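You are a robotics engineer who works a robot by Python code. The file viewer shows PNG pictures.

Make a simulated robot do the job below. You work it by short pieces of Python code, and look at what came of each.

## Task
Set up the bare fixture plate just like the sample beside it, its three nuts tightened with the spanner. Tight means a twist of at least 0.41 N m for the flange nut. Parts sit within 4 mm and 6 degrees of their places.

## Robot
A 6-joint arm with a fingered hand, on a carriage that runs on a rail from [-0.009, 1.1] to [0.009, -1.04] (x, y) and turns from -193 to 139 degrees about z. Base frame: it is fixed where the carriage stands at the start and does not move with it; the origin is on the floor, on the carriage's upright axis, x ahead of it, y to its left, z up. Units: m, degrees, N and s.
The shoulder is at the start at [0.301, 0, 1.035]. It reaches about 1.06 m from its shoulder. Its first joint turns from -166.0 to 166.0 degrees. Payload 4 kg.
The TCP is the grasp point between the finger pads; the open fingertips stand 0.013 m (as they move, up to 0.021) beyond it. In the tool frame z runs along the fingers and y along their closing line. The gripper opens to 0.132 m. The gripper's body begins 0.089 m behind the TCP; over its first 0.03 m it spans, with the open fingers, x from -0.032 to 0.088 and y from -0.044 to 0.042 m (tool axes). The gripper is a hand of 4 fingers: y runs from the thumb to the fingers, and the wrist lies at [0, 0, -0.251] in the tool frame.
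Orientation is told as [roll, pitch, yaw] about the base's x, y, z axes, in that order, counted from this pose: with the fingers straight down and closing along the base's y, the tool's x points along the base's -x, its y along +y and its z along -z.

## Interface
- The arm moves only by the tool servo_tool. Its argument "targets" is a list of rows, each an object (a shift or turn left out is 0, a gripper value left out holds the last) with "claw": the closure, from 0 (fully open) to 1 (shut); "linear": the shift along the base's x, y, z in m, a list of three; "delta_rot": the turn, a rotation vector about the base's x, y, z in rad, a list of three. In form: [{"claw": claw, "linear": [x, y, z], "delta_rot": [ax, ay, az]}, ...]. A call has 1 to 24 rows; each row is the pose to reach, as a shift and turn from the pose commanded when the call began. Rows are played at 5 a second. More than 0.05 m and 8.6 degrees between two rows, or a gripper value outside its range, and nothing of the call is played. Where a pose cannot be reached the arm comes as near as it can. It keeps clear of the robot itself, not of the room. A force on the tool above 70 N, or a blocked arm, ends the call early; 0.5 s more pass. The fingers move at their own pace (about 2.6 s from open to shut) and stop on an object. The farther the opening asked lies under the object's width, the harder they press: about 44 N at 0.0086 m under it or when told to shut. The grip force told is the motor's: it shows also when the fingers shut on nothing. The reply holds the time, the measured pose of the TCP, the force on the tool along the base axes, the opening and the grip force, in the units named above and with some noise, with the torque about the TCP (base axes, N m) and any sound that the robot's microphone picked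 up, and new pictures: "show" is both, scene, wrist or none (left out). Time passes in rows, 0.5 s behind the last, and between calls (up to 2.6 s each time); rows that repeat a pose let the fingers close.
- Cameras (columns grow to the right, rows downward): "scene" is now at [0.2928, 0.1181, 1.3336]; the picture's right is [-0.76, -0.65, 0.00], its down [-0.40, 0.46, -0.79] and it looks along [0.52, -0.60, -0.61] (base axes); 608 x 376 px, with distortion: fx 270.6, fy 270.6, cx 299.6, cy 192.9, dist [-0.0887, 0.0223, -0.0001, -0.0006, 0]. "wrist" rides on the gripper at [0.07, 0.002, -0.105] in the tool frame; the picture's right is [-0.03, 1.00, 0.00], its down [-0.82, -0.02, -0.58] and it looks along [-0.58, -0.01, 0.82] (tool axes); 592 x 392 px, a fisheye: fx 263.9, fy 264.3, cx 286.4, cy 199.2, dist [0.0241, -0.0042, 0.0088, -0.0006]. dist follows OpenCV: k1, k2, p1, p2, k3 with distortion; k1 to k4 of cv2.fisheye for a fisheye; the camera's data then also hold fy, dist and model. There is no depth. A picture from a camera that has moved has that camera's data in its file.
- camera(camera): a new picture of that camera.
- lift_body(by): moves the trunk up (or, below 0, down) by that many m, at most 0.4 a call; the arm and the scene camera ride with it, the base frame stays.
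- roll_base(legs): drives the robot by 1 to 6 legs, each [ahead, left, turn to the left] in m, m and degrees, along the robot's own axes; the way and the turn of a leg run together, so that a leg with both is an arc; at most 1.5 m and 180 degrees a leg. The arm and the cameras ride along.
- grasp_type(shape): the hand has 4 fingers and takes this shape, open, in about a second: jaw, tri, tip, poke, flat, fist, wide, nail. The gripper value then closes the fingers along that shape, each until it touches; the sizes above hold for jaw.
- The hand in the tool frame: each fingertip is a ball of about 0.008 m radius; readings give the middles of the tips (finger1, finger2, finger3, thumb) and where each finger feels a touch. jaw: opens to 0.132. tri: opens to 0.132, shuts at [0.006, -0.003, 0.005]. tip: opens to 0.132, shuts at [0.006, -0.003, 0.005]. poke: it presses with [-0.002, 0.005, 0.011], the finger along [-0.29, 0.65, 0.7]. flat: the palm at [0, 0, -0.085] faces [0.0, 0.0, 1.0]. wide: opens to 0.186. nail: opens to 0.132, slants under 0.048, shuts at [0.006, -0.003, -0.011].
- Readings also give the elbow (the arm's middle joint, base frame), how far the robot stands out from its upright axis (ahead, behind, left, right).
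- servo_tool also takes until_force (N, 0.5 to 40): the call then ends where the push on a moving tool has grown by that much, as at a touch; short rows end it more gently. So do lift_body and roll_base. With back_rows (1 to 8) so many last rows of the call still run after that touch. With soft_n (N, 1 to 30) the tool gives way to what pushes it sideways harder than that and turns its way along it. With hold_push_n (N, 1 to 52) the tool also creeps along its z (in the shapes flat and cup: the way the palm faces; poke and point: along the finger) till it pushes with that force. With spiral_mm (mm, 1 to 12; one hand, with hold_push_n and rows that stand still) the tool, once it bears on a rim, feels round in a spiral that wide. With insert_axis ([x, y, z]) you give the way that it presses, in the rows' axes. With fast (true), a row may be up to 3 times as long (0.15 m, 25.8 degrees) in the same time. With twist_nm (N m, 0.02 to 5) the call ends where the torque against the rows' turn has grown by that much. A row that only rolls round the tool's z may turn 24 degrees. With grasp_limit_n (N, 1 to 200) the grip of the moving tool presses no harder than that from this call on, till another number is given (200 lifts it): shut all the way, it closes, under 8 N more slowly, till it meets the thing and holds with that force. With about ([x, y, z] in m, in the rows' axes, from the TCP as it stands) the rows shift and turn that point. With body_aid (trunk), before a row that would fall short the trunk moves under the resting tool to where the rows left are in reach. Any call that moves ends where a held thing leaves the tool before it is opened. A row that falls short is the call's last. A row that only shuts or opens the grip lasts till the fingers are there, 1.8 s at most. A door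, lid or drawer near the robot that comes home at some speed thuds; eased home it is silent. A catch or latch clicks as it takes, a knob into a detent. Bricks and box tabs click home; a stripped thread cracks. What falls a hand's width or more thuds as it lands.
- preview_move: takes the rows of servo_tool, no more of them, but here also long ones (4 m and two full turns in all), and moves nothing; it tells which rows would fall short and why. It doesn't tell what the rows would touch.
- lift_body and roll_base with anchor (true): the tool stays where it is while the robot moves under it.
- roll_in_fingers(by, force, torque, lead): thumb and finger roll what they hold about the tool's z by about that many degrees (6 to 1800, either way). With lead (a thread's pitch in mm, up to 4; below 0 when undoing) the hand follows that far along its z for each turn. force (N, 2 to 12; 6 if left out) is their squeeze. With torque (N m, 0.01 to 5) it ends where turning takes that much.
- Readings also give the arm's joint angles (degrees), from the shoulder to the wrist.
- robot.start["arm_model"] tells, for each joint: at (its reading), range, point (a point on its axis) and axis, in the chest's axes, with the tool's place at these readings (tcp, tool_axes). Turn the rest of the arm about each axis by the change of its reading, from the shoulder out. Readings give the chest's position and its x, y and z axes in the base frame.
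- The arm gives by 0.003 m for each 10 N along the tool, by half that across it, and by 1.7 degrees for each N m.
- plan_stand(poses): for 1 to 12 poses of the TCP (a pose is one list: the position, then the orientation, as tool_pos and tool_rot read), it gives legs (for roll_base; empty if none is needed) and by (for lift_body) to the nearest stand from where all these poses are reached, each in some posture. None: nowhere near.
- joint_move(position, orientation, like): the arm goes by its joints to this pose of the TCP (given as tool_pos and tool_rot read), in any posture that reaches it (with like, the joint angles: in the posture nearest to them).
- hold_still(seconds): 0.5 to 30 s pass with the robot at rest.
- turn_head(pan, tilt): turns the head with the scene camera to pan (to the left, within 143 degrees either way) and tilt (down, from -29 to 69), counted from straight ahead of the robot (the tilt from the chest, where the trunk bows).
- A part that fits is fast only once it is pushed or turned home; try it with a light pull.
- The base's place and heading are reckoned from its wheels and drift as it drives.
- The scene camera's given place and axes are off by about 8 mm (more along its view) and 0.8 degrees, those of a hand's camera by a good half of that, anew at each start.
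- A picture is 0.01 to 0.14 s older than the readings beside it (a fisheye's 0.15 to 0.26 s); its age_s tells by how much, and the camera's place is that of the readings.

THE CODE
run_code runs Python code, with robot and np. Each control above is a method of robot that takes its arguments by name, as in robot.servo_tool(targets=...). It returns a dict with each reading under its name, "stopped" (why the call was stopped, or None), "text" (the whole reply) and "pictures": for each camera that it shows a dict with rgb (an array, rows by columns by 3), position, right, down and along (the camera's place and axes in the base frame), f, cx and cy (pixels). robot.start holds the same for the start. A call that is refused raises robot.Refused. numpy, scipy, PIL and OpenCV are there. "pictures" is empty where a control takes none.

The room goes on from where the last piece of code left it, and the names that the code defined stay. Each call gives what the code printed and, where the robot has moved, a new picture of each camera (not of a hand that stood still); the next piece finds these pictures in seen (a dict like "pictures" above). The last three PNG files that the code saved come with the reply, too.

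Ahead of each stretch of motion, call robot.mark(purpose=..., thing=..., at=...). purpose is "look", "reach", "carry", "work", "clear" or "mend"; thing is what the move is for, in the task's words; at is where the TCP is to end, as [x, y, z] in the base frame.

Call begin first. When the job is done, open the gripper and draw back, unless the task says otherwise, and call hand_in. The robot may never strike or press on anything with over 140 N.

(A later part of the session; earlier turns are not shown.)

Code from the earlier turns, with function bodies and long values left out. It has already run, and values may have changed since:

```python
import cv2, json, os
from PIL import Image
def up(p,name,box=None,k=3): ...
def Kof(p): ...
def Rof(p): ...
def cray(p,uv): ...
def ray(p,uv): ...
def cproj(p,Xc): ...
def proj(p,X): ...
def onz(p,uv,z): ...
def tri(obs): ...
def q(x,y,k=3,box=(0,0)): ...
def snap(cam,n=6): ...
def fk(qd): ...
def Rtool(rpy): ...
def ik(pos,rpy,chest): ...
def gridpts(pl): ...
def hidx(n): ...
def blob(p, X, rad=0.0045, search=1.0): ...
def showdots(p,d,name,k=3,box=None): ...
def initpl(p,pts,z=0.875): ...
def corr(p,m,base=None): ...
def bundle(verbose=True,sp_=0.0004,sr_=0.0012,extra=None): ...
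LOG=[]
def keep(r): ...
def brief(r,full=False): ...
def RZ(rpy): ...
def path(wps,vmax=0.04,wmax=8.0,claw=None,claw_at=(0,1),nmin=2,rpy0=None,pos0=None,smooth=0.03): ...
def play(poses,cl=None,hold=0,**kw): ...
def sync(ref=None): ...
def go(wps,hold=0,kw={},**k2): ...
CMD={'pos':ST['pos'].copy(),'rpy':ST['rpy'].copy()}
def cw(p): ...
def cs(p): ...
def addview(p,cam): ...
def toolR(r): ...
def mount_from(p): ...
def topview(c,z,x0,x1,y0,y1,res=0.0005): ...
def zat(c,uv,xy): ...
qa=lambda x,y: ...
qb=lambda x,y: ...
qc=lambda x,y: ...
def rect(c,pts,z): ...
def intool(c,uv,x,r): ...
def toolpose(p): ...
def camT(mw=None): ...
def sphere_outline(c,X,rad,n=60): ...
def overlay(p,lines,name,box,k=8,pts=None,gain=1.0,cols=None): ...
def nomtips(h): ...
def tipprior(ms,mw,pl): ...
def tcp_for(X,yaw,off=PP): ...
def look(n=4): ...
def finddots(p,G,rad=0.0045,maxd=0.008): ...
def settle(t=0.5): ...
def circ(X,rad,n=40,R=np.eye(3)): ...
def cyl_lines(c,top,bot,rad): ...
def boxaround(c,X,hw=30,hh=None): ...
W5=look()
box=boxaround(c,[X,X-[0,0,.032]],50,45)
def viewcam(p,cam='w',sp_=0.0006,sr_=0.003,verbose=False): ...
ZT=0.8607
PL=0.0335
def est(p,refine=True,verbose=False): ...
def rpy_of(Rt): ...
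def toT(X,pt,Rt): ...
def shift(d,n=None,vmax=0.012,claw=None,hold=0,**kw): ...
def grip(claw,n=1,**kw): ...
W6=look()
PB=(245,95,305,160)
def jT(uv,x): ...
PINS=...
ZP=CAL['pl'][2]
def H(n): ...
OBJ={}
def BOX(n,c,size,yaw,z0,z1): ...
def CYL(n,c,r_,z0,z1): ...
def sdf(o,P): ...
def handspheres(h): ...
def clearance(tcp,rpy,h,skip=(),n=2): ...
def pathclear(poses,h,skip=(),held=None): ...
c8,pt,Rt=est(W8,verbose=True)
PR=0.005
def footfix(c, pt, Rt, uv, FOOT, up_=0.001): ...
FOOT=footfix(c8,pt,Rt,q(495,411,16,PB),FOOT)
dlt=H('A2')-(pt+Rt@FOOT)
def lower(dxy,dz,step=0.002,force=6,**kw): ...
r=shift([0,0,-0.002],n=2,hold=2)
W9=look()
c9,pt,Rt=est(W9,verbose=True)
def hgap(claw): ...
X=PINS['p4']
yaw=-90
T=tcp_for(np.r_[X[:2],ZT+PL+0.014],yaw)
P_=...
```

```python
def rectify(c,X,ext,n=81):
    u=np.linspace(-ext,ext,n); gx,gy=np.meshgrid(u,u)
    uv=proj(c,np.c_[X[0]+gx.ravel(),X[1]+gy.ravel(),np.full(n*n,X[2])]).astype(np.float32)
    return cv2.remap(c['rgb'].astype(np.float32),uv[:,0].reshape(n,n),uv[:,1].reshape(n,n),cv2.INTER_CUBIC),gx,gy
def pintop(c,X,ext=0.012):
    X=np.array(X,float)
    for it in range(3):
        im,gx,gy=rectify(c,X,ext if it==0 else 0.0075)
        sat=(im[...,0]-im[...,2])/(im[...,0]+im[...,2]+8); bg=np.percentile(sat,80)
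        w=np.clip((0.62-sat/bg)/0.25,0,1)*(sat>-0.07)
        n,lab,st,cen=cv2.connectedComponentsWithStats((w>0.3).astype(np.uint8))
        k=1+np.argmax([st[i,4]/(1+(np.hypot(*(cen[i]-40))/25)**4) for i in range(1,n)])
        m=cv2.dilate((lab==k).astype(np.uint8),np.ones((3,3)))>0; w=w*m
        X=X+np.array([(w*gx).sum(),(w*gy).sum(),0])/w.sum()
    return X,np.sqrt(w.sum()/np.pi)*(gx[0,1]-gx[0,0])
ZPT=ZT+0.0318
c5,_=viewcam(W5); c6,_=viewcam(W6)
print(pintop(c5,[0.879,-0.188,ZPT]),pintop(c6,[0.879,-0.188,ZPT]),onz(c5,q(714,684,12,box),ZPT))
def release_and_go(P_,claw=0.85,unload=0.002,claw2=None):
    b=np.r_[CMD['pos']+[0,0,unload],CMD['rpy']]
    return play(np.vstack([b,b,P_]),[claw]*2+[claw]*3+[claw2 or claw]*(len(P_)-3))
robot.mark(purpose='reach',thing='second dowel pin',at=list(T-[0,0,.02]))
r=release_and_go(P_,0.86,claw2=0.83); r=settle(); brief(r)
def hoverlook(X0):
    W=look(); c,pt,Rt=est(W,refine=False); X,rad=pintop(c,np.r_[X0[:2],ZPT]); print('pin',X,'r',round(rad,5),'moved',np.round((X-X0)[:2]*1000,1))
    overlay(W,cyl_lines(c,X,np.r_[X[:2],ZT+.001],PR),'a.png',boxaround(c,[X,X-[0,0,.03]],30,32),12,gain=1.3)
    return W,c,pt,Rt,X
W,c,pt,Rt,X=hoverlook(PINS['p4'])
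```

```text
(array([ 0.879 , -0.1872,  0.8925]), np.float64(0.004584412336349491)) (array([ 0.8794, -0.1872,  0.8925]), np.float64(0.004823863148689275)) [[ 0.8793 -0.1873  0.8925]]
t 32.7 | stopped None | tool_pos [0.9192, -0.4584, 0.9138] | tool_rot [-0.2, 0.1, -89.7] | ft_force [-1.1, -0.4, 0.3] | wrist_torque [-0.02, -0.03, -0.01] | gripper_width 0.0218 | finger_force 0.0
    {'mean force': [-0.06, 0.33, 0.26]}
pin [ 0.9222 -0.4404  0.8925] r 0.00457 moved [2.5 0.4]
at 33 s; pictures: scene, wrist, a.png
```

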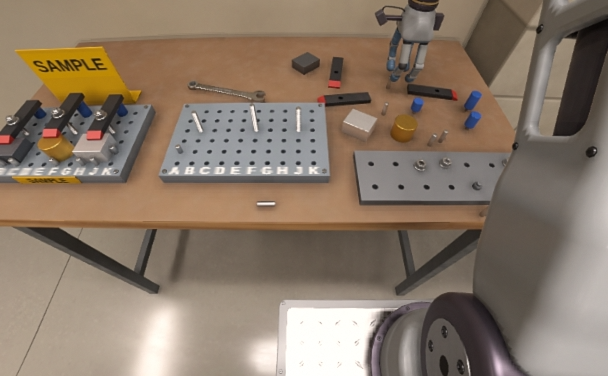

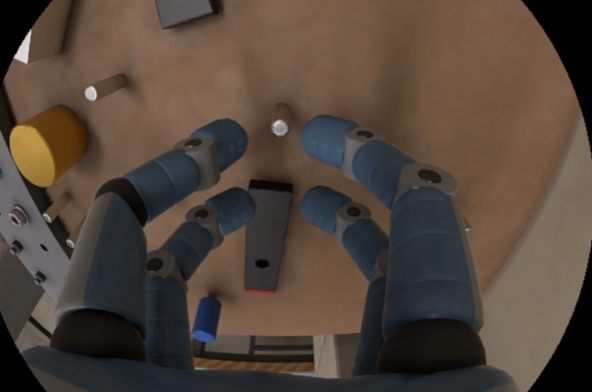

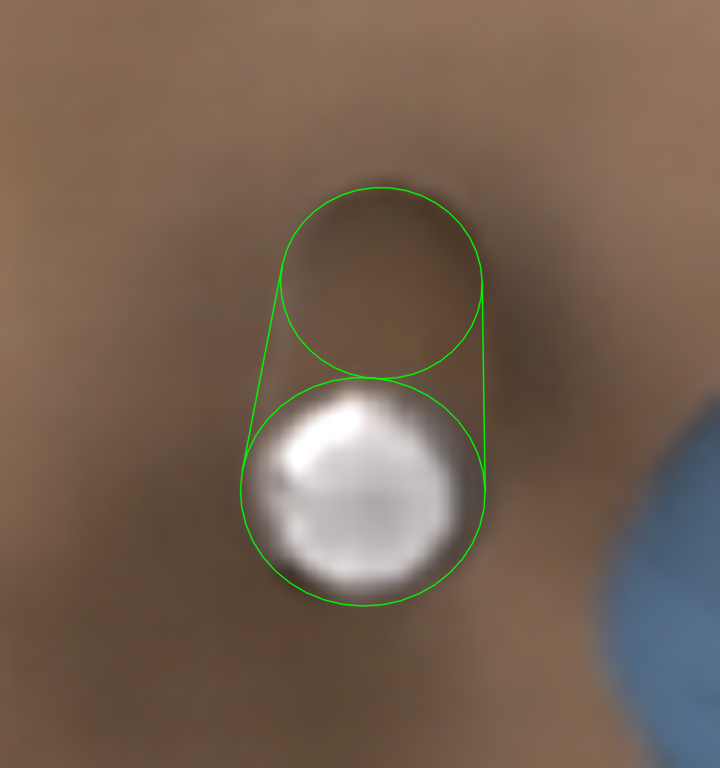

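```python
PPa=np.array([0.018,-0.0005,0.005])
def pick_upright(X,pt,Rt,zgrip,limit=30,off=PPa):
    dlt=np.r_[X[:2],zgrip]-(pt+Rt@off)
    P_,cl=path([(CMD['pos']+[dlt[0],dlt[1],-0.004],None),(CMD['pos']+dlt,None)],vmax=0.01,smooth=0.004)
    P_=np.vstack([P_,P_[-1],P_[-1],P_[-1]]); cl=[None]*(len(P_)-1)+[1.0]
    r=play(P_,cl,grasp_limit_n=limit); brief(r)
    return r
def held_ok(r,pair=(0,3)): return r.get('touch') is not None and all(r['touch'][i] is not None for i in pair)
def carry_to(T,yaw,foot,vmax=0.045,zc=1.008,h=.01,rad=.005,check=True,skip=('plate','table'),via=None,lift=0.075,pre=0.035):
    p0=CMD['pos']; y0=CMD['rpy'][2]; d=(T-p0)*[1,1,0]; L=np.linalg.norm(d); u=d/L
    wps=[(p0+[0,0,lift],y0),(np.r_[(p0+u*min(.1,L/3))[:2],zc],y0+(yaw-y0)*.25)]+(via or [])+[(np.r_[(T-u*.03)[:2],zc],y0+(yaw-y0)*.92),(T+[0,0,pre],yaw),(T,yaw)]
    P_,cl=path(wps,vmax=vmax)
    held=np.array([[*foot[:2],z,rad] for z in(.005,.017,foot[2]-rad)])
    cl_=pathclear(P_,h,skip,held); print('rows',len(P_),cl_)
    assert cl_[0][0]>3
    return P_
def holelook(n,FOOT):
    W=look(); c,pt,Rt=est(W,verbose=True); F=pt+Rt@FOOT; print('foot-hole mm',np.round((F-H(n))*1000,2),rpy_of(Rt))
    TOP=pt+Rt@(FOOT-[0,0,.0315])
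    a=overlay(W,cyl_lines(c,TOP,F+[0,0,.001],PR)+[proj(c,circ(H(n),.0051))],None,PB,12,gain=1.6,cols=[(0,255,0)]*4+[(255,0,0)])
    b=overlay(W,[],None,PB,12,gain=1.6); Image.fromarray(np.hstack([a,b])).save('a.png')
    return W,c,pt,Rt
FOOT0=np.array([0.0181,-0.0006,0.033])
r=pick_upright(X,pt,Rt,ZT+0.028); del OBJ['p4']
assert held_ok(r)
FOOT=FOOT0.copy()
T=tcp_for(H('B1')+[0,0,.005],-100,FOOT); robot.mark(purpose='carry',thing='dowel pin to hole B1',at=list(T))
r=play(carry_to(T,-100,FOOT)); r=settle(); brief(r)
W,c,pt,Rt=holelook('B1',FOOT); addview(W,'w')
```

```text
t 35.3 | stopped None | tool_pos [0.9231, -0.4593, 0.8932] | tool_rot [-0.2, 0.1, -89.7] | ft_force [-0.2, -0.5, -0.3] | wrist_torque [-0.02, 0.0, 0.01] | gripper_width 0.0011 | finger_force 30.2
    {'mean force': [0.04, 0.05, 0.01], 'touch': [[0.0182, 0.0069, 0.0047], None, None, [0.0191, -0.0029, 0.0046]], "joints allow a turn about the tool's z of": [170.0, -160.0]}
rows 17 [(16.5, 'strapC'), (20.2, 'strapC'), (23.3, 'held-studF4')]
t 39.7 | stopped None | tool_pos [0.6417, -0.0188, 0.9221] | tool_rot [0.0, 0.0, -99.7] | ft_force [-0.2, 0.8, -0.6] | wrist_torque [0.01, 0.03, 0.0] | gripper_width 0.001 | finger_force 29.9
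    {'mean force': [-0.14, -0.03, -0.21], 'touch': [[0.0174, 0.0069, 0.0043], None, None, [0.0179, -0.0023, 0.0042]]}
viewcam n 14 e [-1.25 -0.62 -0.47 -1.4  -0.59 -1.38] rms 0.058
foot-hole mm [ 0.53 -0.82  4.11] [ -0.1469  -0.0579 -99.7871]
at 40 s; pictures: scene, wrist, a.png
```

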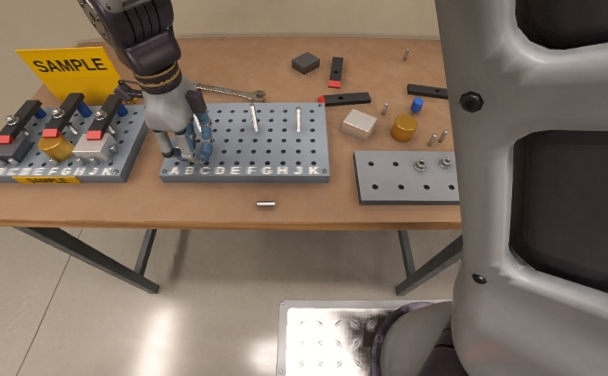

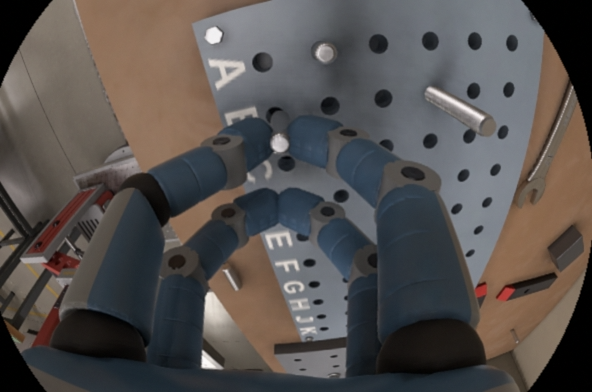

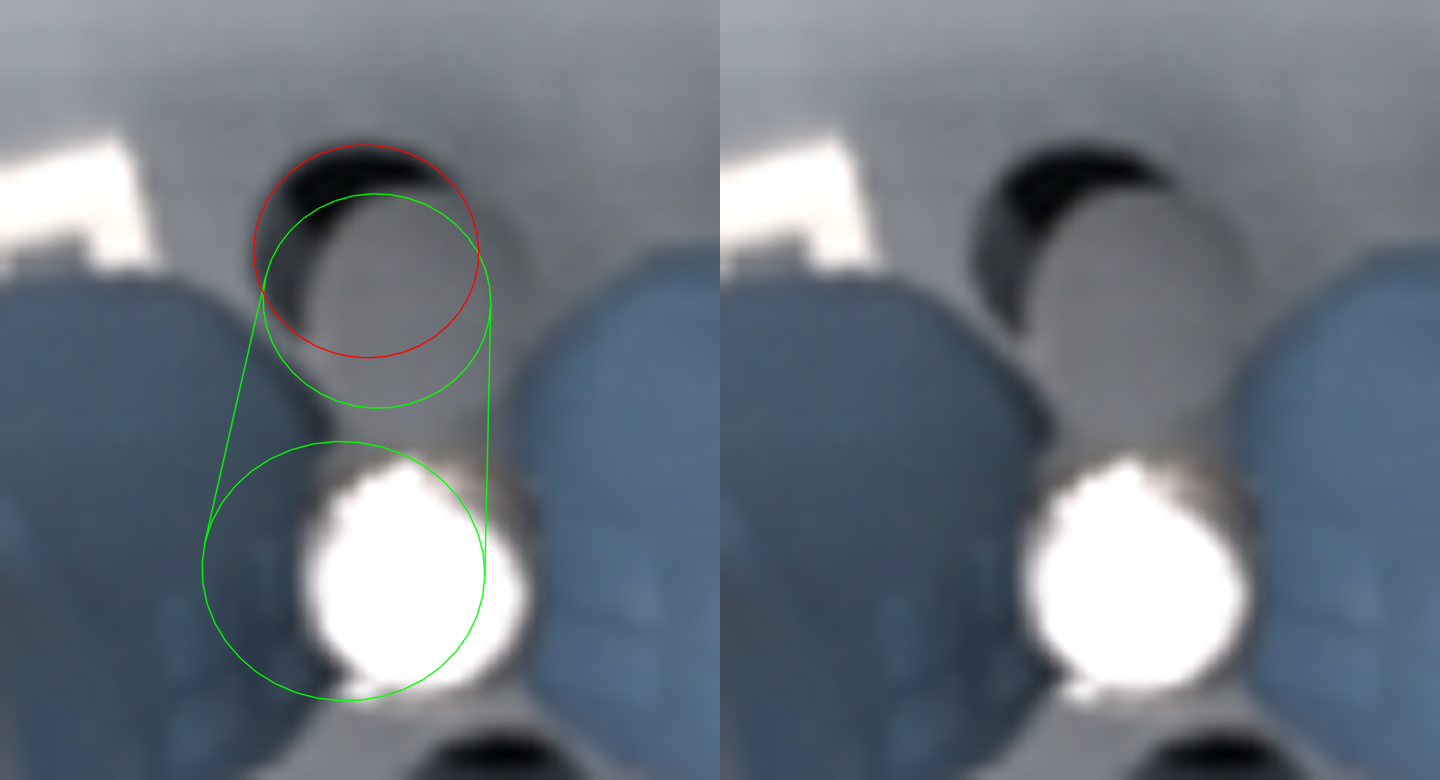

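```python
def insert(n,uv,c,pt,Rt,FOOT,depth=0.0165,extra=0.0025,k=12,box=PB,force=7):
    F=footfix(c,pt,Rt,q(*uv,k,box),FOOT) if uv is not None else FOOT
    dlt=H(n)-(pt+Rt@F); print('foot',F,'shift',np.round(dlt*1000,2))
    base=np.r_[CMD['pos'],CMD['rpy']]; z1=dlt[2]
    zs=[min(0,z1+0.002),min(0,z1+0.0015),z1,z1-.0015,z1-.004,z1-.007,z1-.010,z1-.013,z1-.0155,z1-depth-.001,z1-depth-extra,z1-depth-extra,z1-depth-extra]
    P_=np.array([base+[dlt[0],dlt[1],z,0,0,0] for z in zs])
    r=play(P_,None,0,until_force=force); brief(r)
    W=look(2); c,pt,Rt=est(W); e=pt+Rt@F-H(n); print('foot-hole mm',np.round(e*1000,2))
    return r,e,F
r,e,F=insert('B1',(421,294),c,pt,Rt,FOOT)
```

```text
foot [0.0184 0.0014 0.033 ] shift [-2.53  0.86 -4.1 ]
t 42.4 | stopped None | tool_pos [0.6411, -0.0177, 0.9009] | tool_rot [0.0, 0.1, -99.7] | ft_force [-0.6, -1.3, 3.8] | wrist_torque [0.04, -0.05, 0.03] | gripper_width 0.0011 | finger_force 30.1
    {'mean force': [-0.97, -1.67, 3.15], 'touch': [[0.0181, 0.0074, 0.005], None, None, [0.0184, -0.0018, 0.0052]], "joints allow a turn about the tool's z of": [110.0, -230.0]}
foot-hole mm [ -0.27   0.91 -16.91]
at 42 s; pictures: scene, wrist
```

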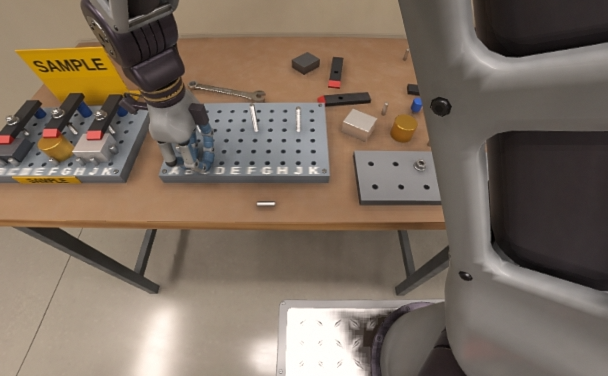

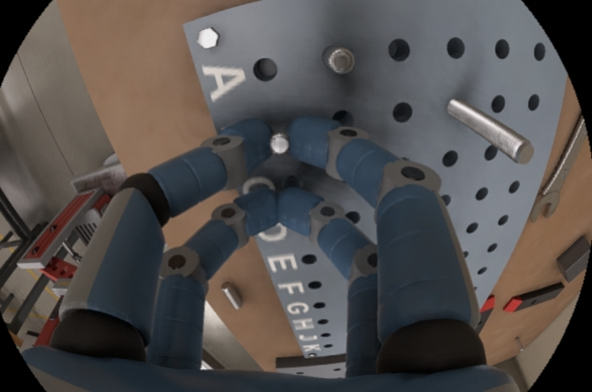

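```python
def plan_hover(T,yaw,h=.0187,skip=(),zc=0.985,vmax=0.045,up_=0.04,pre=0.02,via=None):
    p0=CMD['pos']; y0=CMD['rpy'][2]; d=(T-p0)*[1,1,0]; L=np.linalg.norm(d); u=d/L
    wps=[(p0+[0,0,up_],y0),(np.r_[(p0+u*.025)[:2],zc+.005],y0+(yaw-y0)*.1)]+(via or [])+[(np.r_[(T-u*min(.07,L/3))[:2],zc-.005],y0+(yaw-y0)*.92),(T+[0,0,pre],yaw),(T,yaw)]
    P_,cl=path(wps,vmax=vmax); cl_=pathclear(P_,h,('plate','table')+tuple(skip)); 
    ch=np.array([0.3032,-0.4001,1.0348]); qs=np.array([ik(p[:3],p[3:],ch)[0] for p in P_[::2]])
    print('rows',len(P_),cl_,'q4',qs[:,2].min(),qs[:,2].max(),'q7',qs[:,5].min(),qs[:,5].max())
    assert cl_[0][0]>3 and qs[:,2].max()<146 and np.abs(qs[:,5]).max()<170
    return P_
def next_pin(last,name,yaw,label,**k):
    CYL('pin'+last,H(last),.005,ZP,ZP+.018)
    X=PINS[name]; T=tcp_for(np.r_[X[:2],ZT+PL+0.013],yaw)
    P_=plan_hover(T,yaw,skip=('pin'+last,),**k)
    robot.mark(purpose='reach',thing=label,at=list(T-[0,0,.02]))
    r=release_and_go(P_,0.86,claw2=0.83); r=settle(); brief(r)
    return hoverlook(X)
W,c,pt,Rt,X=next_pin('B1','p3',-100,'third dowel pin')
```

```text
rows 19 [(10.9, 'p3'), (14.2, 'p3'), (17.8, 'p3')] q4 43.9 110.0 q7 -0.1 58.7
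t 47.5 | stopped None | tool_pos [1.0534, -0.5316, 0.9119] | tool_rot [0.0, 0.0, -99.7] | ft_force [0.2, 0.3, -0.5] | wrist_torque [-0.02, -0.02, 0.06] | gripper_width 0.0236 | finger_force 0.1
    {'mean force': [0.15, 0.28, -0.27]}
pin [ 1.0578 -0.5169  0.8925] r 0.00451 moved [ 1.8 -1. ]
at 48 s; pictures: scene, wrist, a.png
```

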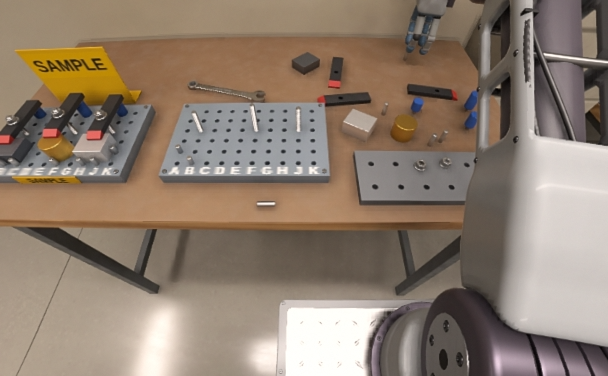

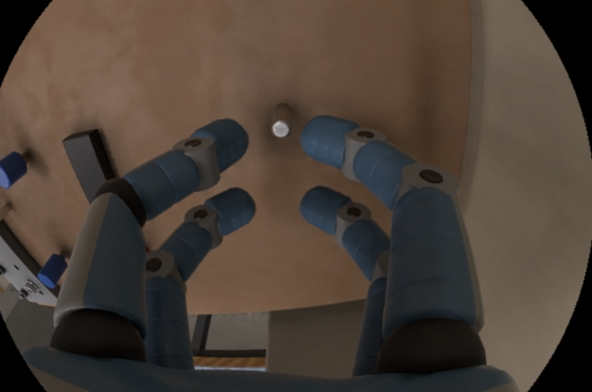

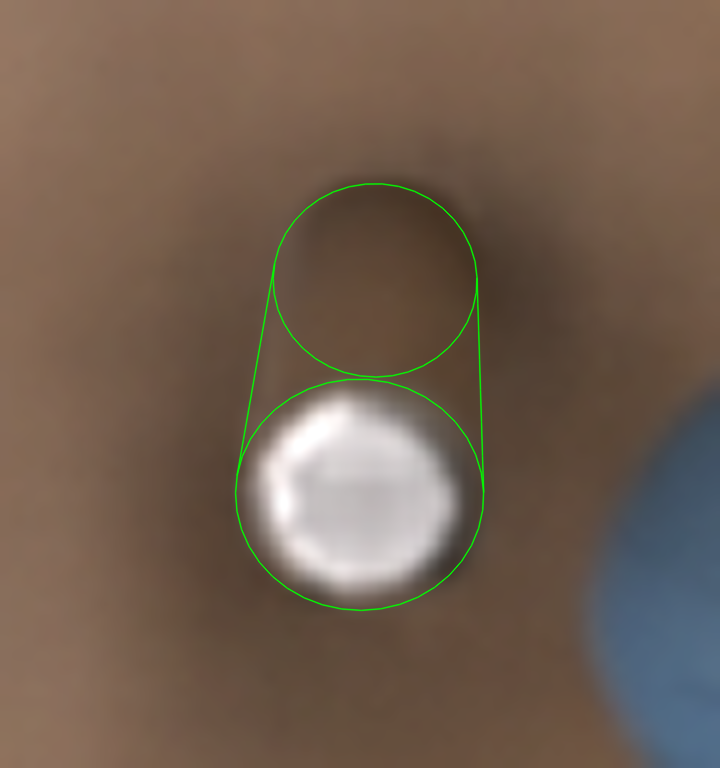

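```python
def pin_to_hole(name,n,yaw,X,pt,Rt,**k):
    r=pick_upright(X,pt,Rt,ZT+0.028,off=np.array([0.018,-0.0002,0.005])); assert held_ok(r); OBJ.pop(name,None)
    ty=(r['touch'][0][1]+r['touch'][3][1])/2
    FOOT=FOOT0+[0,ty*0.9,0]
    T=tcp_for(H(n)+[0,0,.005],yaw,FOOT); robot.mark(purpose='carry',thing='dowel pin to hole '+n,at=list(T))
    r=play(carry_to(T,yaw,FOOT,**k)); r=settle(); brief(r)
    W,c,pt,Rt=holelook(n,FOOT); addview(W,'w')
    return W,c,pt,Rt,FOOT
W,c,pt,Rt,FOOT=pin_to_hole('p3','C1',-95,X,pt,Rt)
```

```text
t 50.1 | stopped None | tool_pos [1.0557, -0.5345, 0.8942] | tool_rot [0.0, 0.0, -99.7] | ft_force [-0.2, 0.2, 0.4] | wrist_torque [-0.04, 0.05, 0.02] | gripper_width 0.0044 | finger_force 14.9
    {'mean force': [0.01, -0.01, -0.11], "joints allow a turn about the tool's z of": [170.0, -170.0]}
Traceback (most recent call last):
  File "code36", line 10, in <module>
    W,c,pt,Rt,FOOT=pin_to_hole('p3','C1',-95,X,pt,Rt)
                   ~~~~~~~~~~~^^^^^^^^^^^^^^^^^^^^^^^
  File "code36", line 3, in pin_to_hole
    r=pick_upright(X,pt,Rt,ZT+0.028,off=np.array([0.018,-0.0002,0.005])); assert held_ok(r); OBJ.pop(name,None)
                                                                                 ~~~~~~~^^^
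AssertionError
at 50 s; pictures: scene, wrist
```

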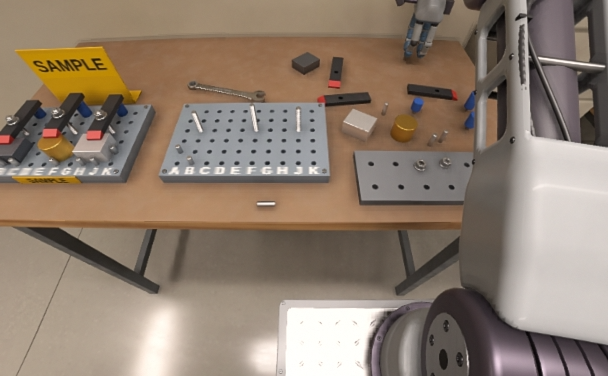

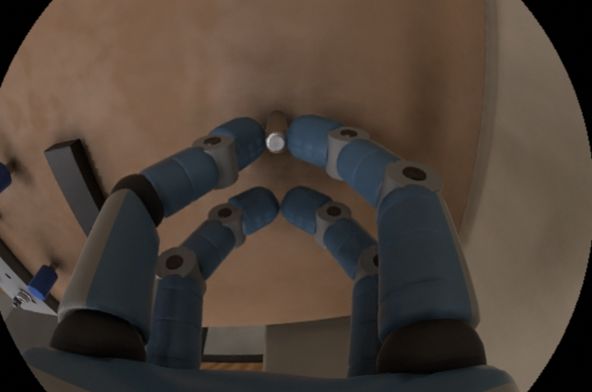

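```python
print(r['fingertips']); r=settle(); brief(r,1)
W=look(); up(W,'a.png',(220,95,340,235),7)
```

```text
[[0.0178, 0.0116, 0.0047], [-0.0181, 0.0053, 0.0026], [-0.0184, -0.0041, 0.0041], [0.0178, -0.0075, 0.0053]]
t 50.6 | stopped None | tool_pos [1.0556, -0.5345, 0.8938] | tool_rot [0.0, 0.0, -99.7] | ft_force [0.2, -0.2, -0.6] | wrist_torque [0.02, 0.0, 0.01] | gripper_width 0.0043 | finger_force 29.4
    {'mean force': [-0.25, -0.39, 0.06], 'touch': [[0.0187, 0.0065, 0.0036], None, None, [0.0183, -0.0039, 0.0034]]}
    tips [[0.0182, 0.0098, 0.0037], [-0.0181, 0.0052, 0.0037], [-0.0183, -0.0035, 0.0039], [0.0185, -0.0082, 0.0042]] q [9.9, 60.9, 0.0, 44.4, 0.0, 74.8, -0.2]
at 51 s; pictures: scene, wrist, a.png
```

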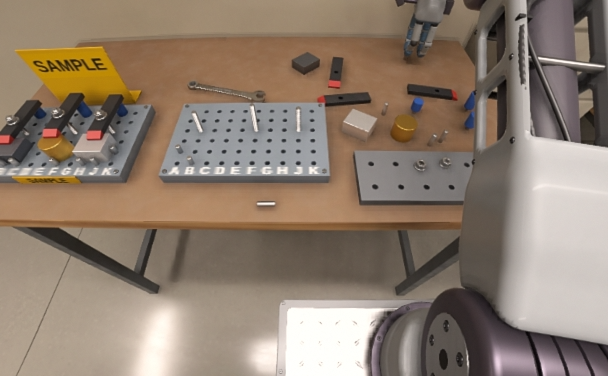

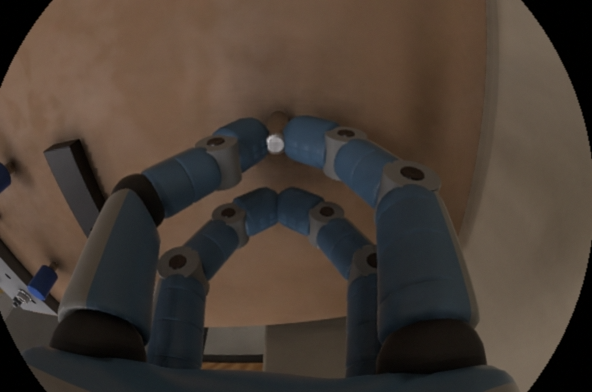

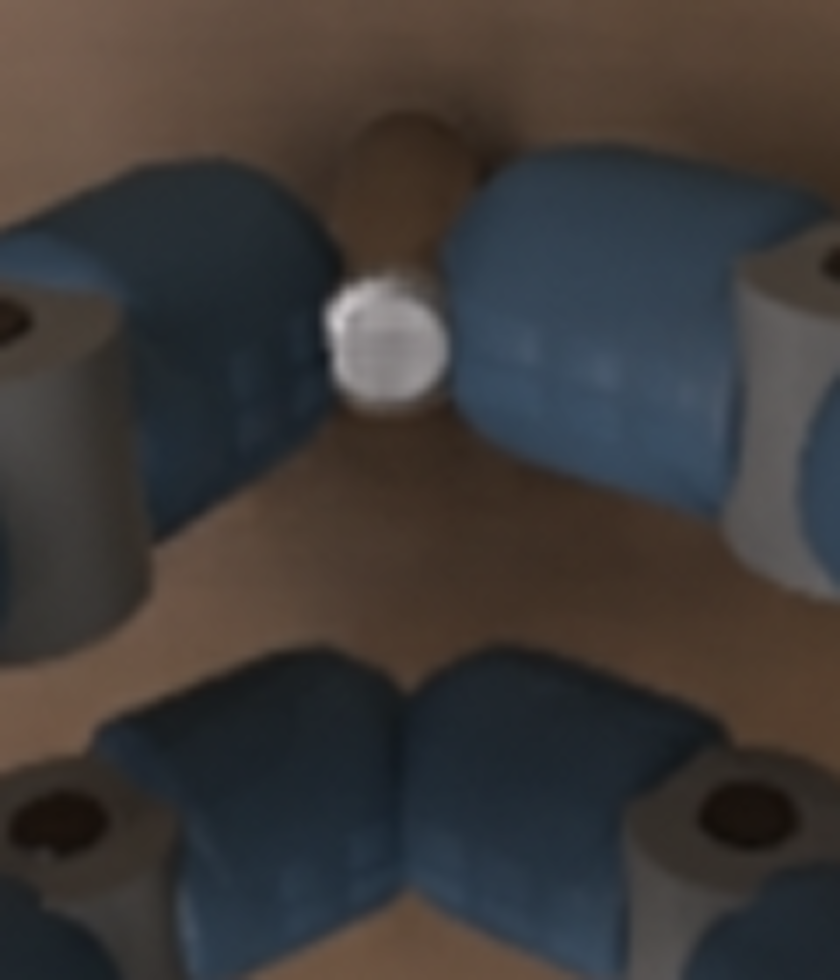

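```python
def pin_carry(name,n,yaw,r,**k):
    OBJ.pop(name,None)
    ty=(r['touch'][0][1]+r['touch'][3][1])/2
    FOOT=FOOT0+[0,ty*0.9,0]
    T=tcp_for(H(n)+[0,0,.005],yaw,FOOT); robot.mark(purpose='carry',thing='dowel pin to hole '+n,at=list(T))
    r=play(carry_to(T,yaw,FOOT,**k)); r=settle(); brief(r)
    W,c,pt,Rt=holelook(n,FOOT); addview(W,'w')
    return W,c,pt,Rt,FOOT
def pin_to_hole(name,n,yaw,X,pt,Rt,**k):
    r=pick_upright(X,pt,Rt,ZT+0.028,off=np.array([0.018,0.0,0.005]))
    if not held_ok(r) or r['finger_force']<25: r=settle()
    assert held_ok(r)
    return pin_carry(name,n,yaw,r,**k)
W,c,pt,Rt,FOOT=pin_carry('p3','C1',-95,r)
```

```text
rows 20 [(20.0, 'held-pinB1'), (20.5, 'held-pinB1'), (22.3, 'held-studF4')]
t 55.6 | stopped None | tool_pos [0.6423, -0.0464, 0.9218] | tool_rot [-0.2, 0.0, -94.7] | ft_force [0.9, 0.5, -1.0] | wrist_torque [0.0, 0.03, 0.02] | gripper_width 0.0043 | finger_force 30.4
    {'mean force': [-0.11, 0.12, -0.07], 'touch': [[0.0195, 0.0061, 0.004], None, None, [0.0183, -0.004, 0.004]]}
viewcam n 14 e [-0.8   0.03  0.87  0.16  0.23  0.33] rms 0.072
foot-hole mm [-0.34  0.51  3.81] [ -0.2133   0.0369 -94.7139]
at 56 s; pictures: scene, wrist, a.png
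```

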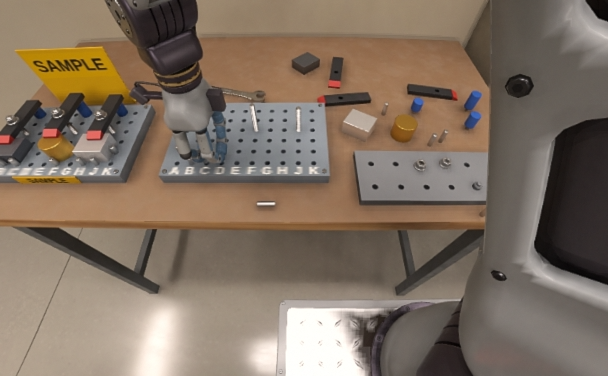

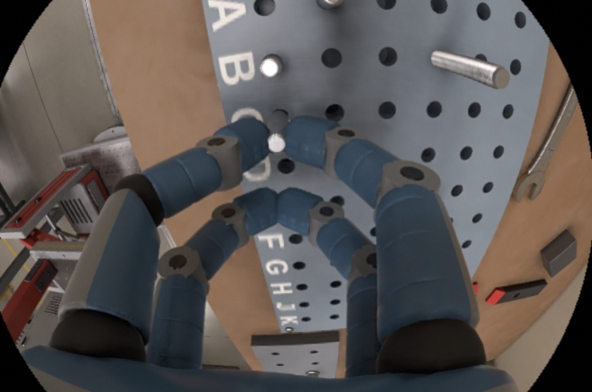

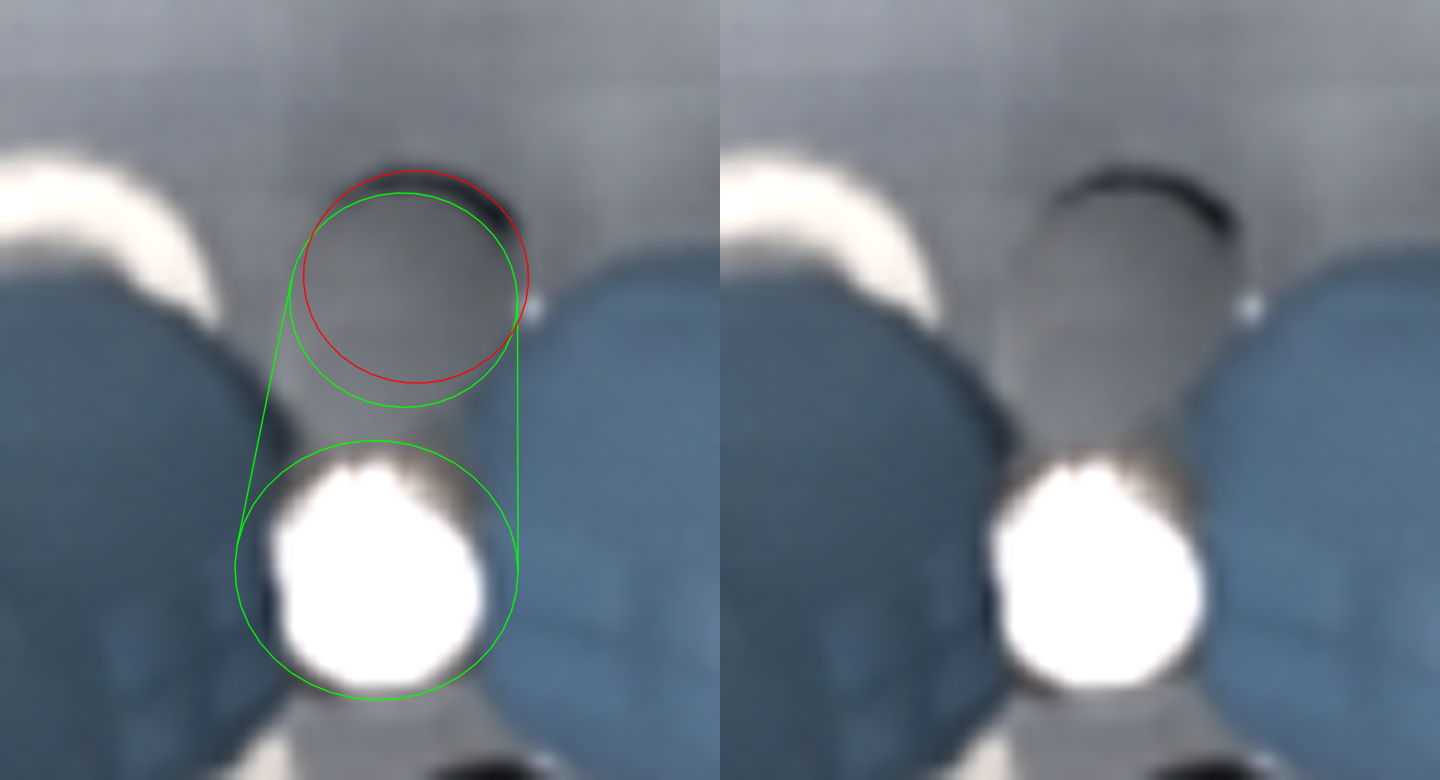

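```python
r,e,F=insert('C1',(404,298),c,pt,Rt,FOOT)
assert e[2]<-0.0155
for y in(-90,-100,-110,-120):
    T=tcp_for(np.r_[PINS['p8'][:2],ZT+.028],y); print(y,clearance(T,y,.0187,('p8','table')),ik(T,[0,0,y],np.array([0.3032,-0.4001,1.0348])))
W,c,pt,Rt,X=next_pin('C1','p8',-108,'fourth dowel pin',via=[([0.62,-0.38,0.985],-102)])
```

```text
foot [0.0182 0.0006 0.033 ] shift [ 0.28 -0.64 -3.81]
t 58.3 | stopped None | tool_pos [0.6433, -0.0482, 0.9014] | tool_rot [-0.3, 0.1, -94.5] | ft_force [-2.4, -1.2, 4.2] | wrist_torque [0.08, 0.02, 0.07] | gripper_width 0.0043 | finger_force 30.3
    {'mean force': [-2.43, -0.23, 4.12], 'touch': [[0.0187, 0.0066, 0.0042], None, None, [0.0177, -0.003, 0.005]], "joints allow a turn about the tool's z of": [120.0, -220.0]}
foot-hole mm [  0.59  -0.15 -16.89]
-90 [(5.8, 'peg0'), (6.7, 'rack')] (array([ 36. ,   5.7, 144.8,   0. ,  29.5, -36. ]), np.float64(0.0))
-100 [(6.8, 'rack'), (7.4, 'peg0')] (array([ 36.3,   5.5, 145.2,   0. ,  29.4, -26.3]), np.float64(0.0))
-110 [(7.1, 'rack'), (10.7, 'peg0')] (array([ 36.5,   5.1, 145.6,   0. ,  29.3, -16.5]), np.float64(0.0))
-120 [(7.6, 'rack'), (15.2, 'peg0')] (array([ 36.6,   4.8, 146.1,   0. ,  29.1,  -6.6]), np.float64(0.0))
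rows 17 [(10.9, 'p8'), (14.1, 'p8'), (17.6, 'p8')] q4 113.0 144.4 q7 -18.4 50.9
t 63.0 | stopped None | tool_pos [0.5426, -0.576, 0.9118] | tool_rot [0.2, 0.1, -107.6] | ft_force [-0.6, 0.4, -0.1] | wrist_torque [-0.02, 0.0, 0.02] | gripper_width 0.0211 | finger_force 0.0
    {'mean force': [-0.03, 0.25, -0.28]}
pin [ 0.5483 -0.559   0.8925] r 0.00472 moved [0.5 0.6]
at 63 s; pictures: scene, wrist, a.png
```

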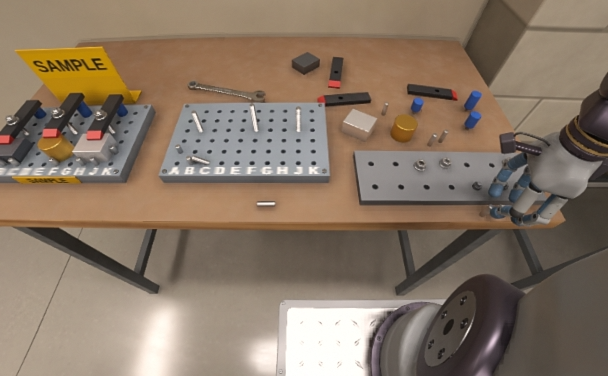

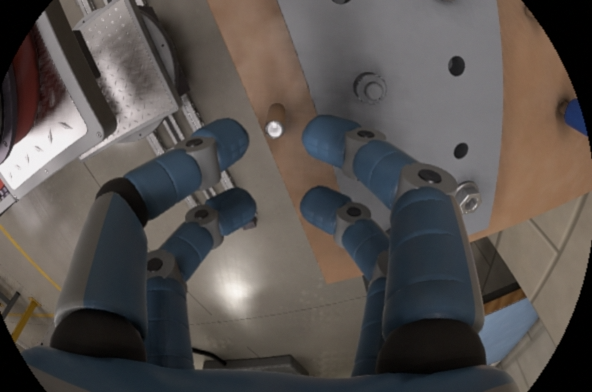

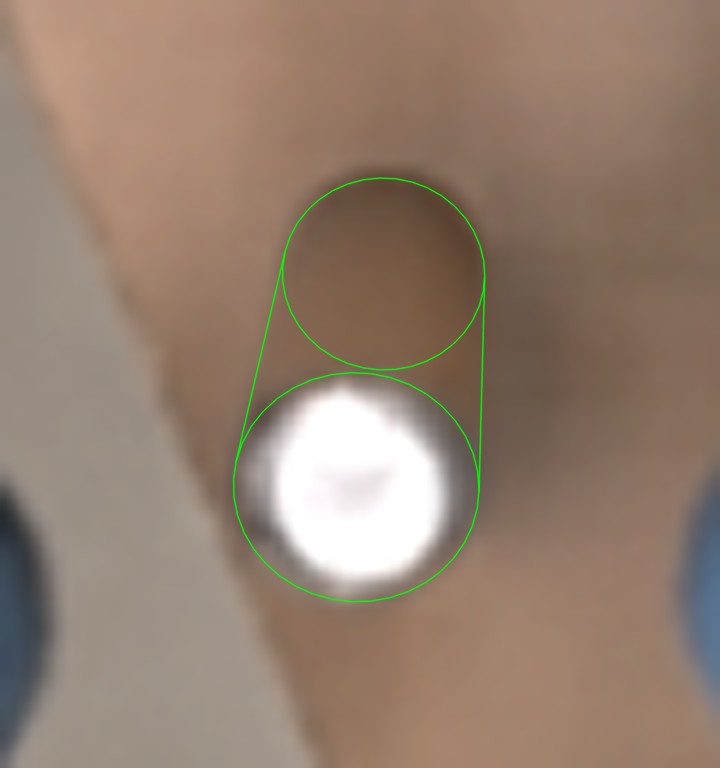

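```python
Sx=snap('scene',8); up(Sx,'a.png',(160,125,250,185),16)
for L in LOG[-4:]: print(L['t'],L['tool_pos'],L['gripper_width'],L['finger_force'],[l for l in L['text'].split('\n') if 'sound' in l or 'heard' in l or 'stop' in l])
print(LOG[-2]['text'])
```

```text
55.6 [0.6423, -0.0464, 0.9218] 0.0043 30.4 []
58.3 [0.6433, -0.0482, 0.9014] 0.0043 30.3 []
62.5 [0.5422, -0.576, 0.9116] 0.0211 0.0 []
63.0 [0.5426, -0.576, 0.9118] 0.0211 0.0 []
t: 62.5
tool_pos: [0.5422, -0.576, 0.9116]
tool_rot: [0.1, 0.2, -107.6]
ft_force: [-0.5, -0.6, -0.5]
wrist_torque: [0.02, -0.03, 0.0]
gripper_width: 0.0211
finger_force: 0.0
shape: tip
fingertips: [[0.019, 0.0196, 0.0054], [-0.0186, 0.0181, 0.0052], [-0.0188, -0.0193, 0.0055], [0.0177, -0.0192, 0.0063]]
joint angles: [36.1, 2.4, 0.0, 144.6, 0.3, 33.1, -18.9]
elbow: [0.351, -0.4359, 1.4573]
joints allow a turn about the tool's z of: [190.0, -150.0]
trunk travel left (down, up): [-0.35, 0.278]
robot x, y, heading: [0.0027, -0.4004, -0.0]
stands out: [0.605, 0.3, 1.732, 0.87]
chest position: [0.3032, -0.4001, 1.0348]
chest axes: [[1.0, -0.0014, 0.0], [0.0014, 1.0, 0.0], [0.0, 0.0, 1.0]]
head pan, tilt: [0.0, 57.9]
at 63 s; pictures: a.png
```

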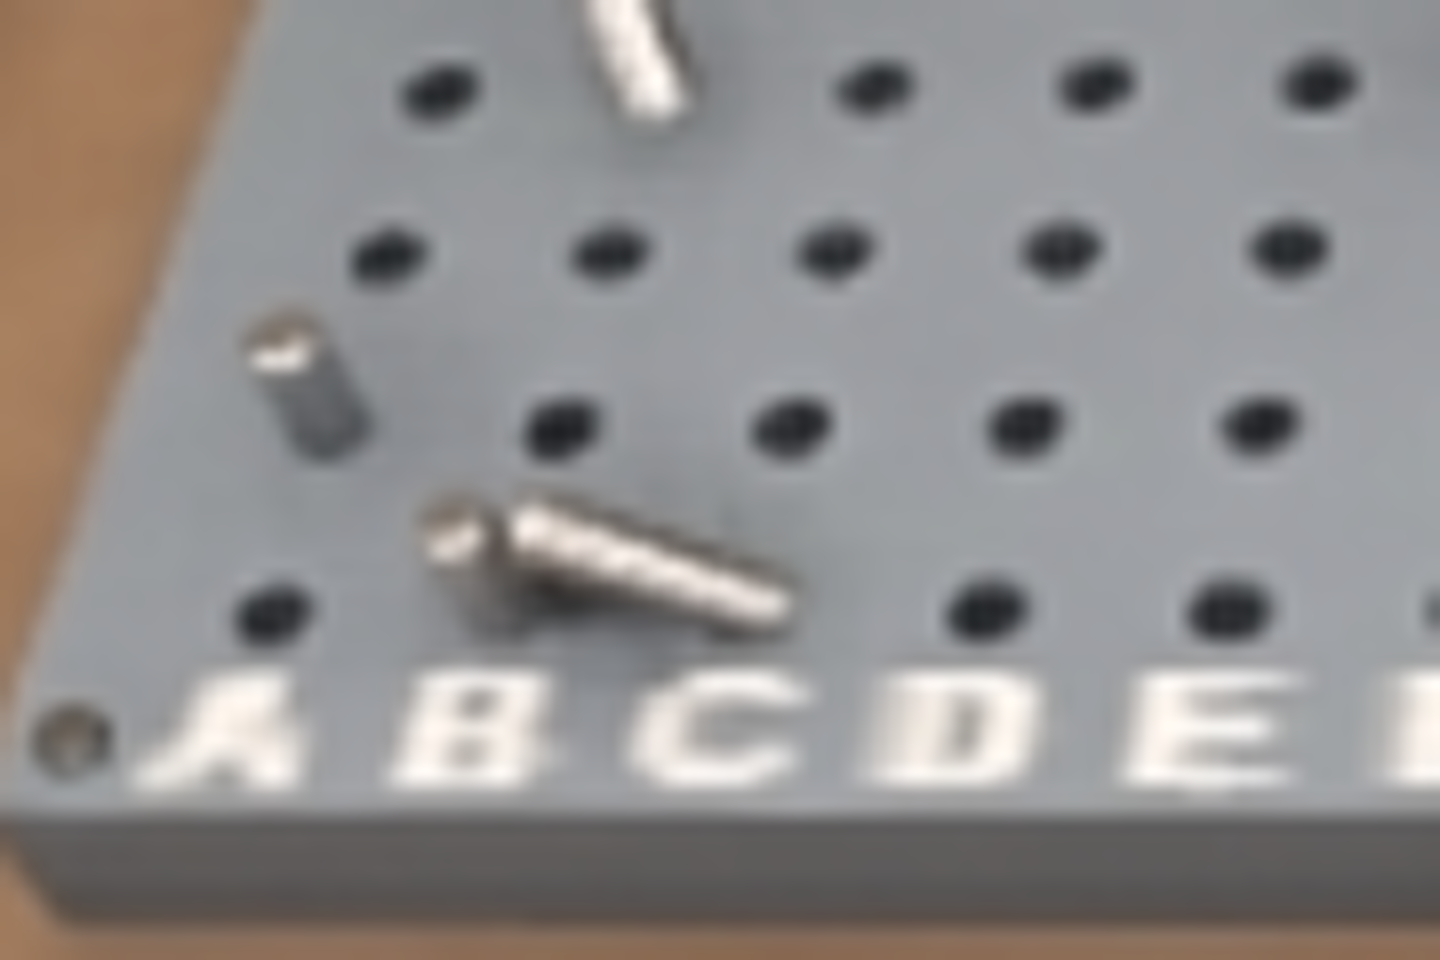

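```python
OBJ.pop('pinC1',None); BOX('pX',H('C1')+[0.005,0.013,0],(.036,.012),70,ZP,ZP+.02)
W,c,pt,Rt,FOOT=pin_to_hole('p8','H1',-95,X,pt,Rt,via=[([0.60,-0.36,1.0],-100)],zc=0.995)
```

```text
t 65.6 | stopped None | tool_pos [0.5423, -0.5773, 0.8937] | tool_rot [0.2, 0.1, -107.6] | ft_force [0.6, 0.3, -0.3] | wrist_torque [-0.01, -0.02, -0.03] | gripper_width 0.0027 | finger_force 21.4
    {'mean force': [0.16, -0.23, 0.22], 'touch': [[0.0189, 0.0068, 0.0049], None, None, [0.0189, -0.0041, 0.0062]], "joints allow a turn about the tool's z of": [190.0, -150.0]}
rows 14 [(15.0, 'rack'), (18.6, 'rack'), (18.9, 'held-rack')]
t 69.9 | stopped None | tool_pos [0.6452, -0.1983, 0.9227] | tool_rot [0.1, -0.1, -95.0] | ft_force [0.0, 0.0, -0.1] | wrist_torque [0.0, 0.0, -0.05] | gripper_width 0.0026 | finger_force 13.3
    {'mean force': [-0.02, 0.17, -0.13], 'touch': [[0.0199, 0.006, 0.0055], None, None, [0.0192, -0.0035, 0.0055]]}
viewcam n 11 e [-1.77 -0.48 -0.01 -0.41 -0.74  0.32] rms 0.039
foot-hole mm [ 1.06 -0.12  4.38] [  0.0493  -0.1338 -94.9927]
at 70 s; pictures: scene, wrist, a.png
```

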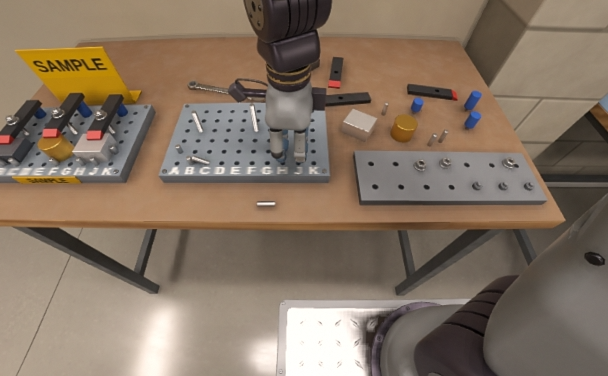

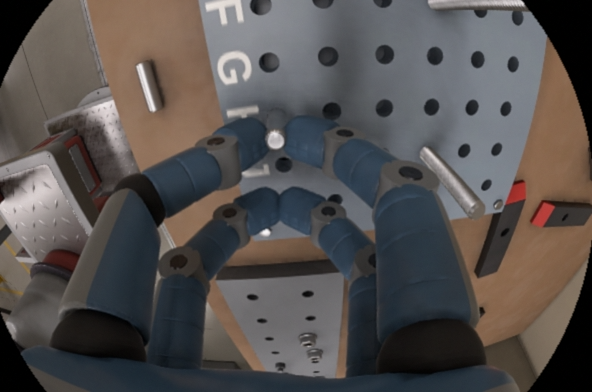

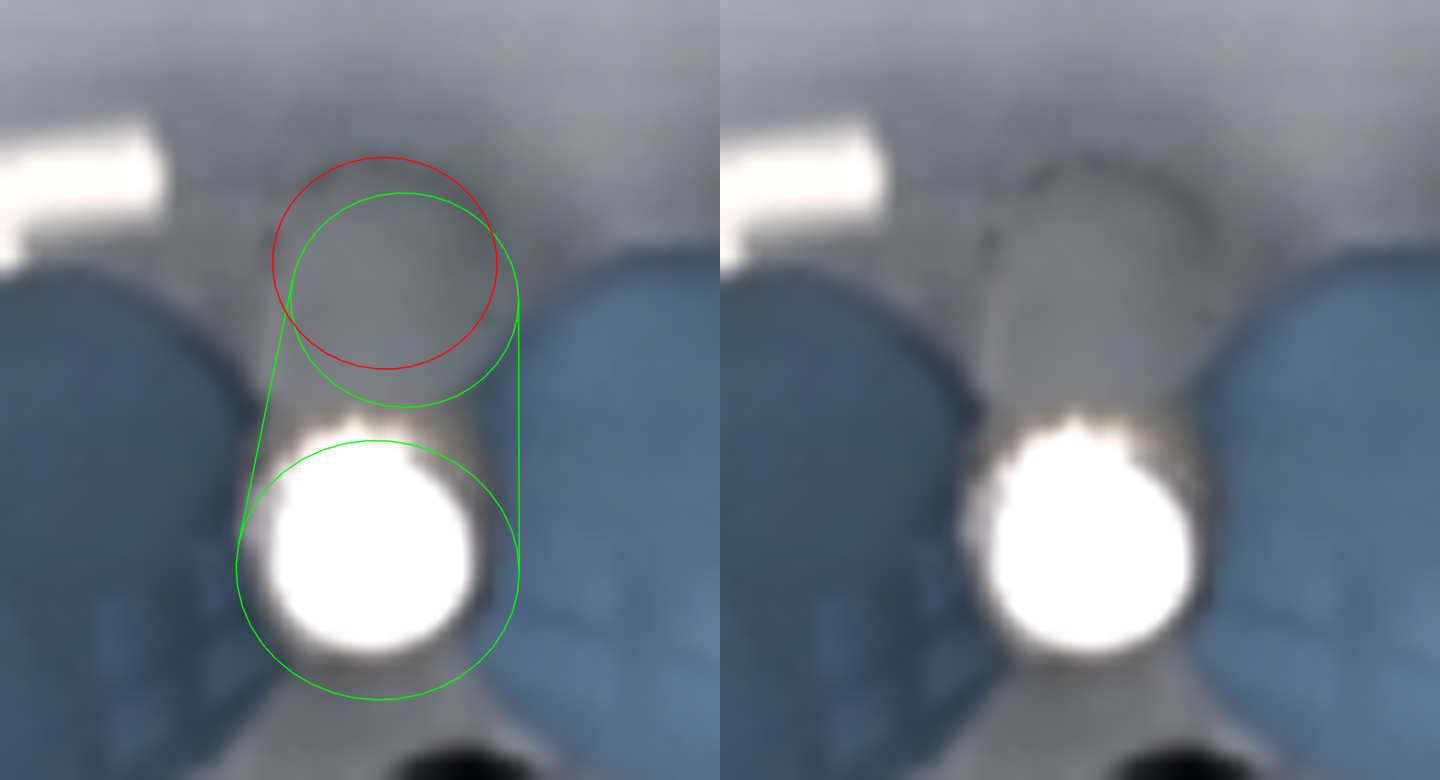

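```python
r,e,F=insert('H1',(385,266),c,pt,Rt,FOOT)
W=look(); up(W,'a.png',(225,80,325,190),9)
```

```text
foot [ 0.0197 -0.0002  0.033 ] shift [-0.44 -1.59 -4.38]
t 73.0 | stopped None | tool_pos [0.6449, -0.1992, 0.9011] | tool_rot [0.2, 0.0, -95.0] | ft_force [-1.4, -1.9, 4.5] | wrist_torque [0.06, -0.03, 0.01] | gripper_width 0.0036 | finger_force 29.7
    {'mean force': [-1.12, -0.93, 4.52], 'touch': [[0.0195, 0.0063, 0.0042], None, None, [0.0183, -0.0036, 0.0039]], "joints allow a turn about the tool's z of": [130.0, -200.0]}
foot-hole mm [ -0.39   0.1  -17.77]
at 73 s; pictures: scene, wrist, a.png
```

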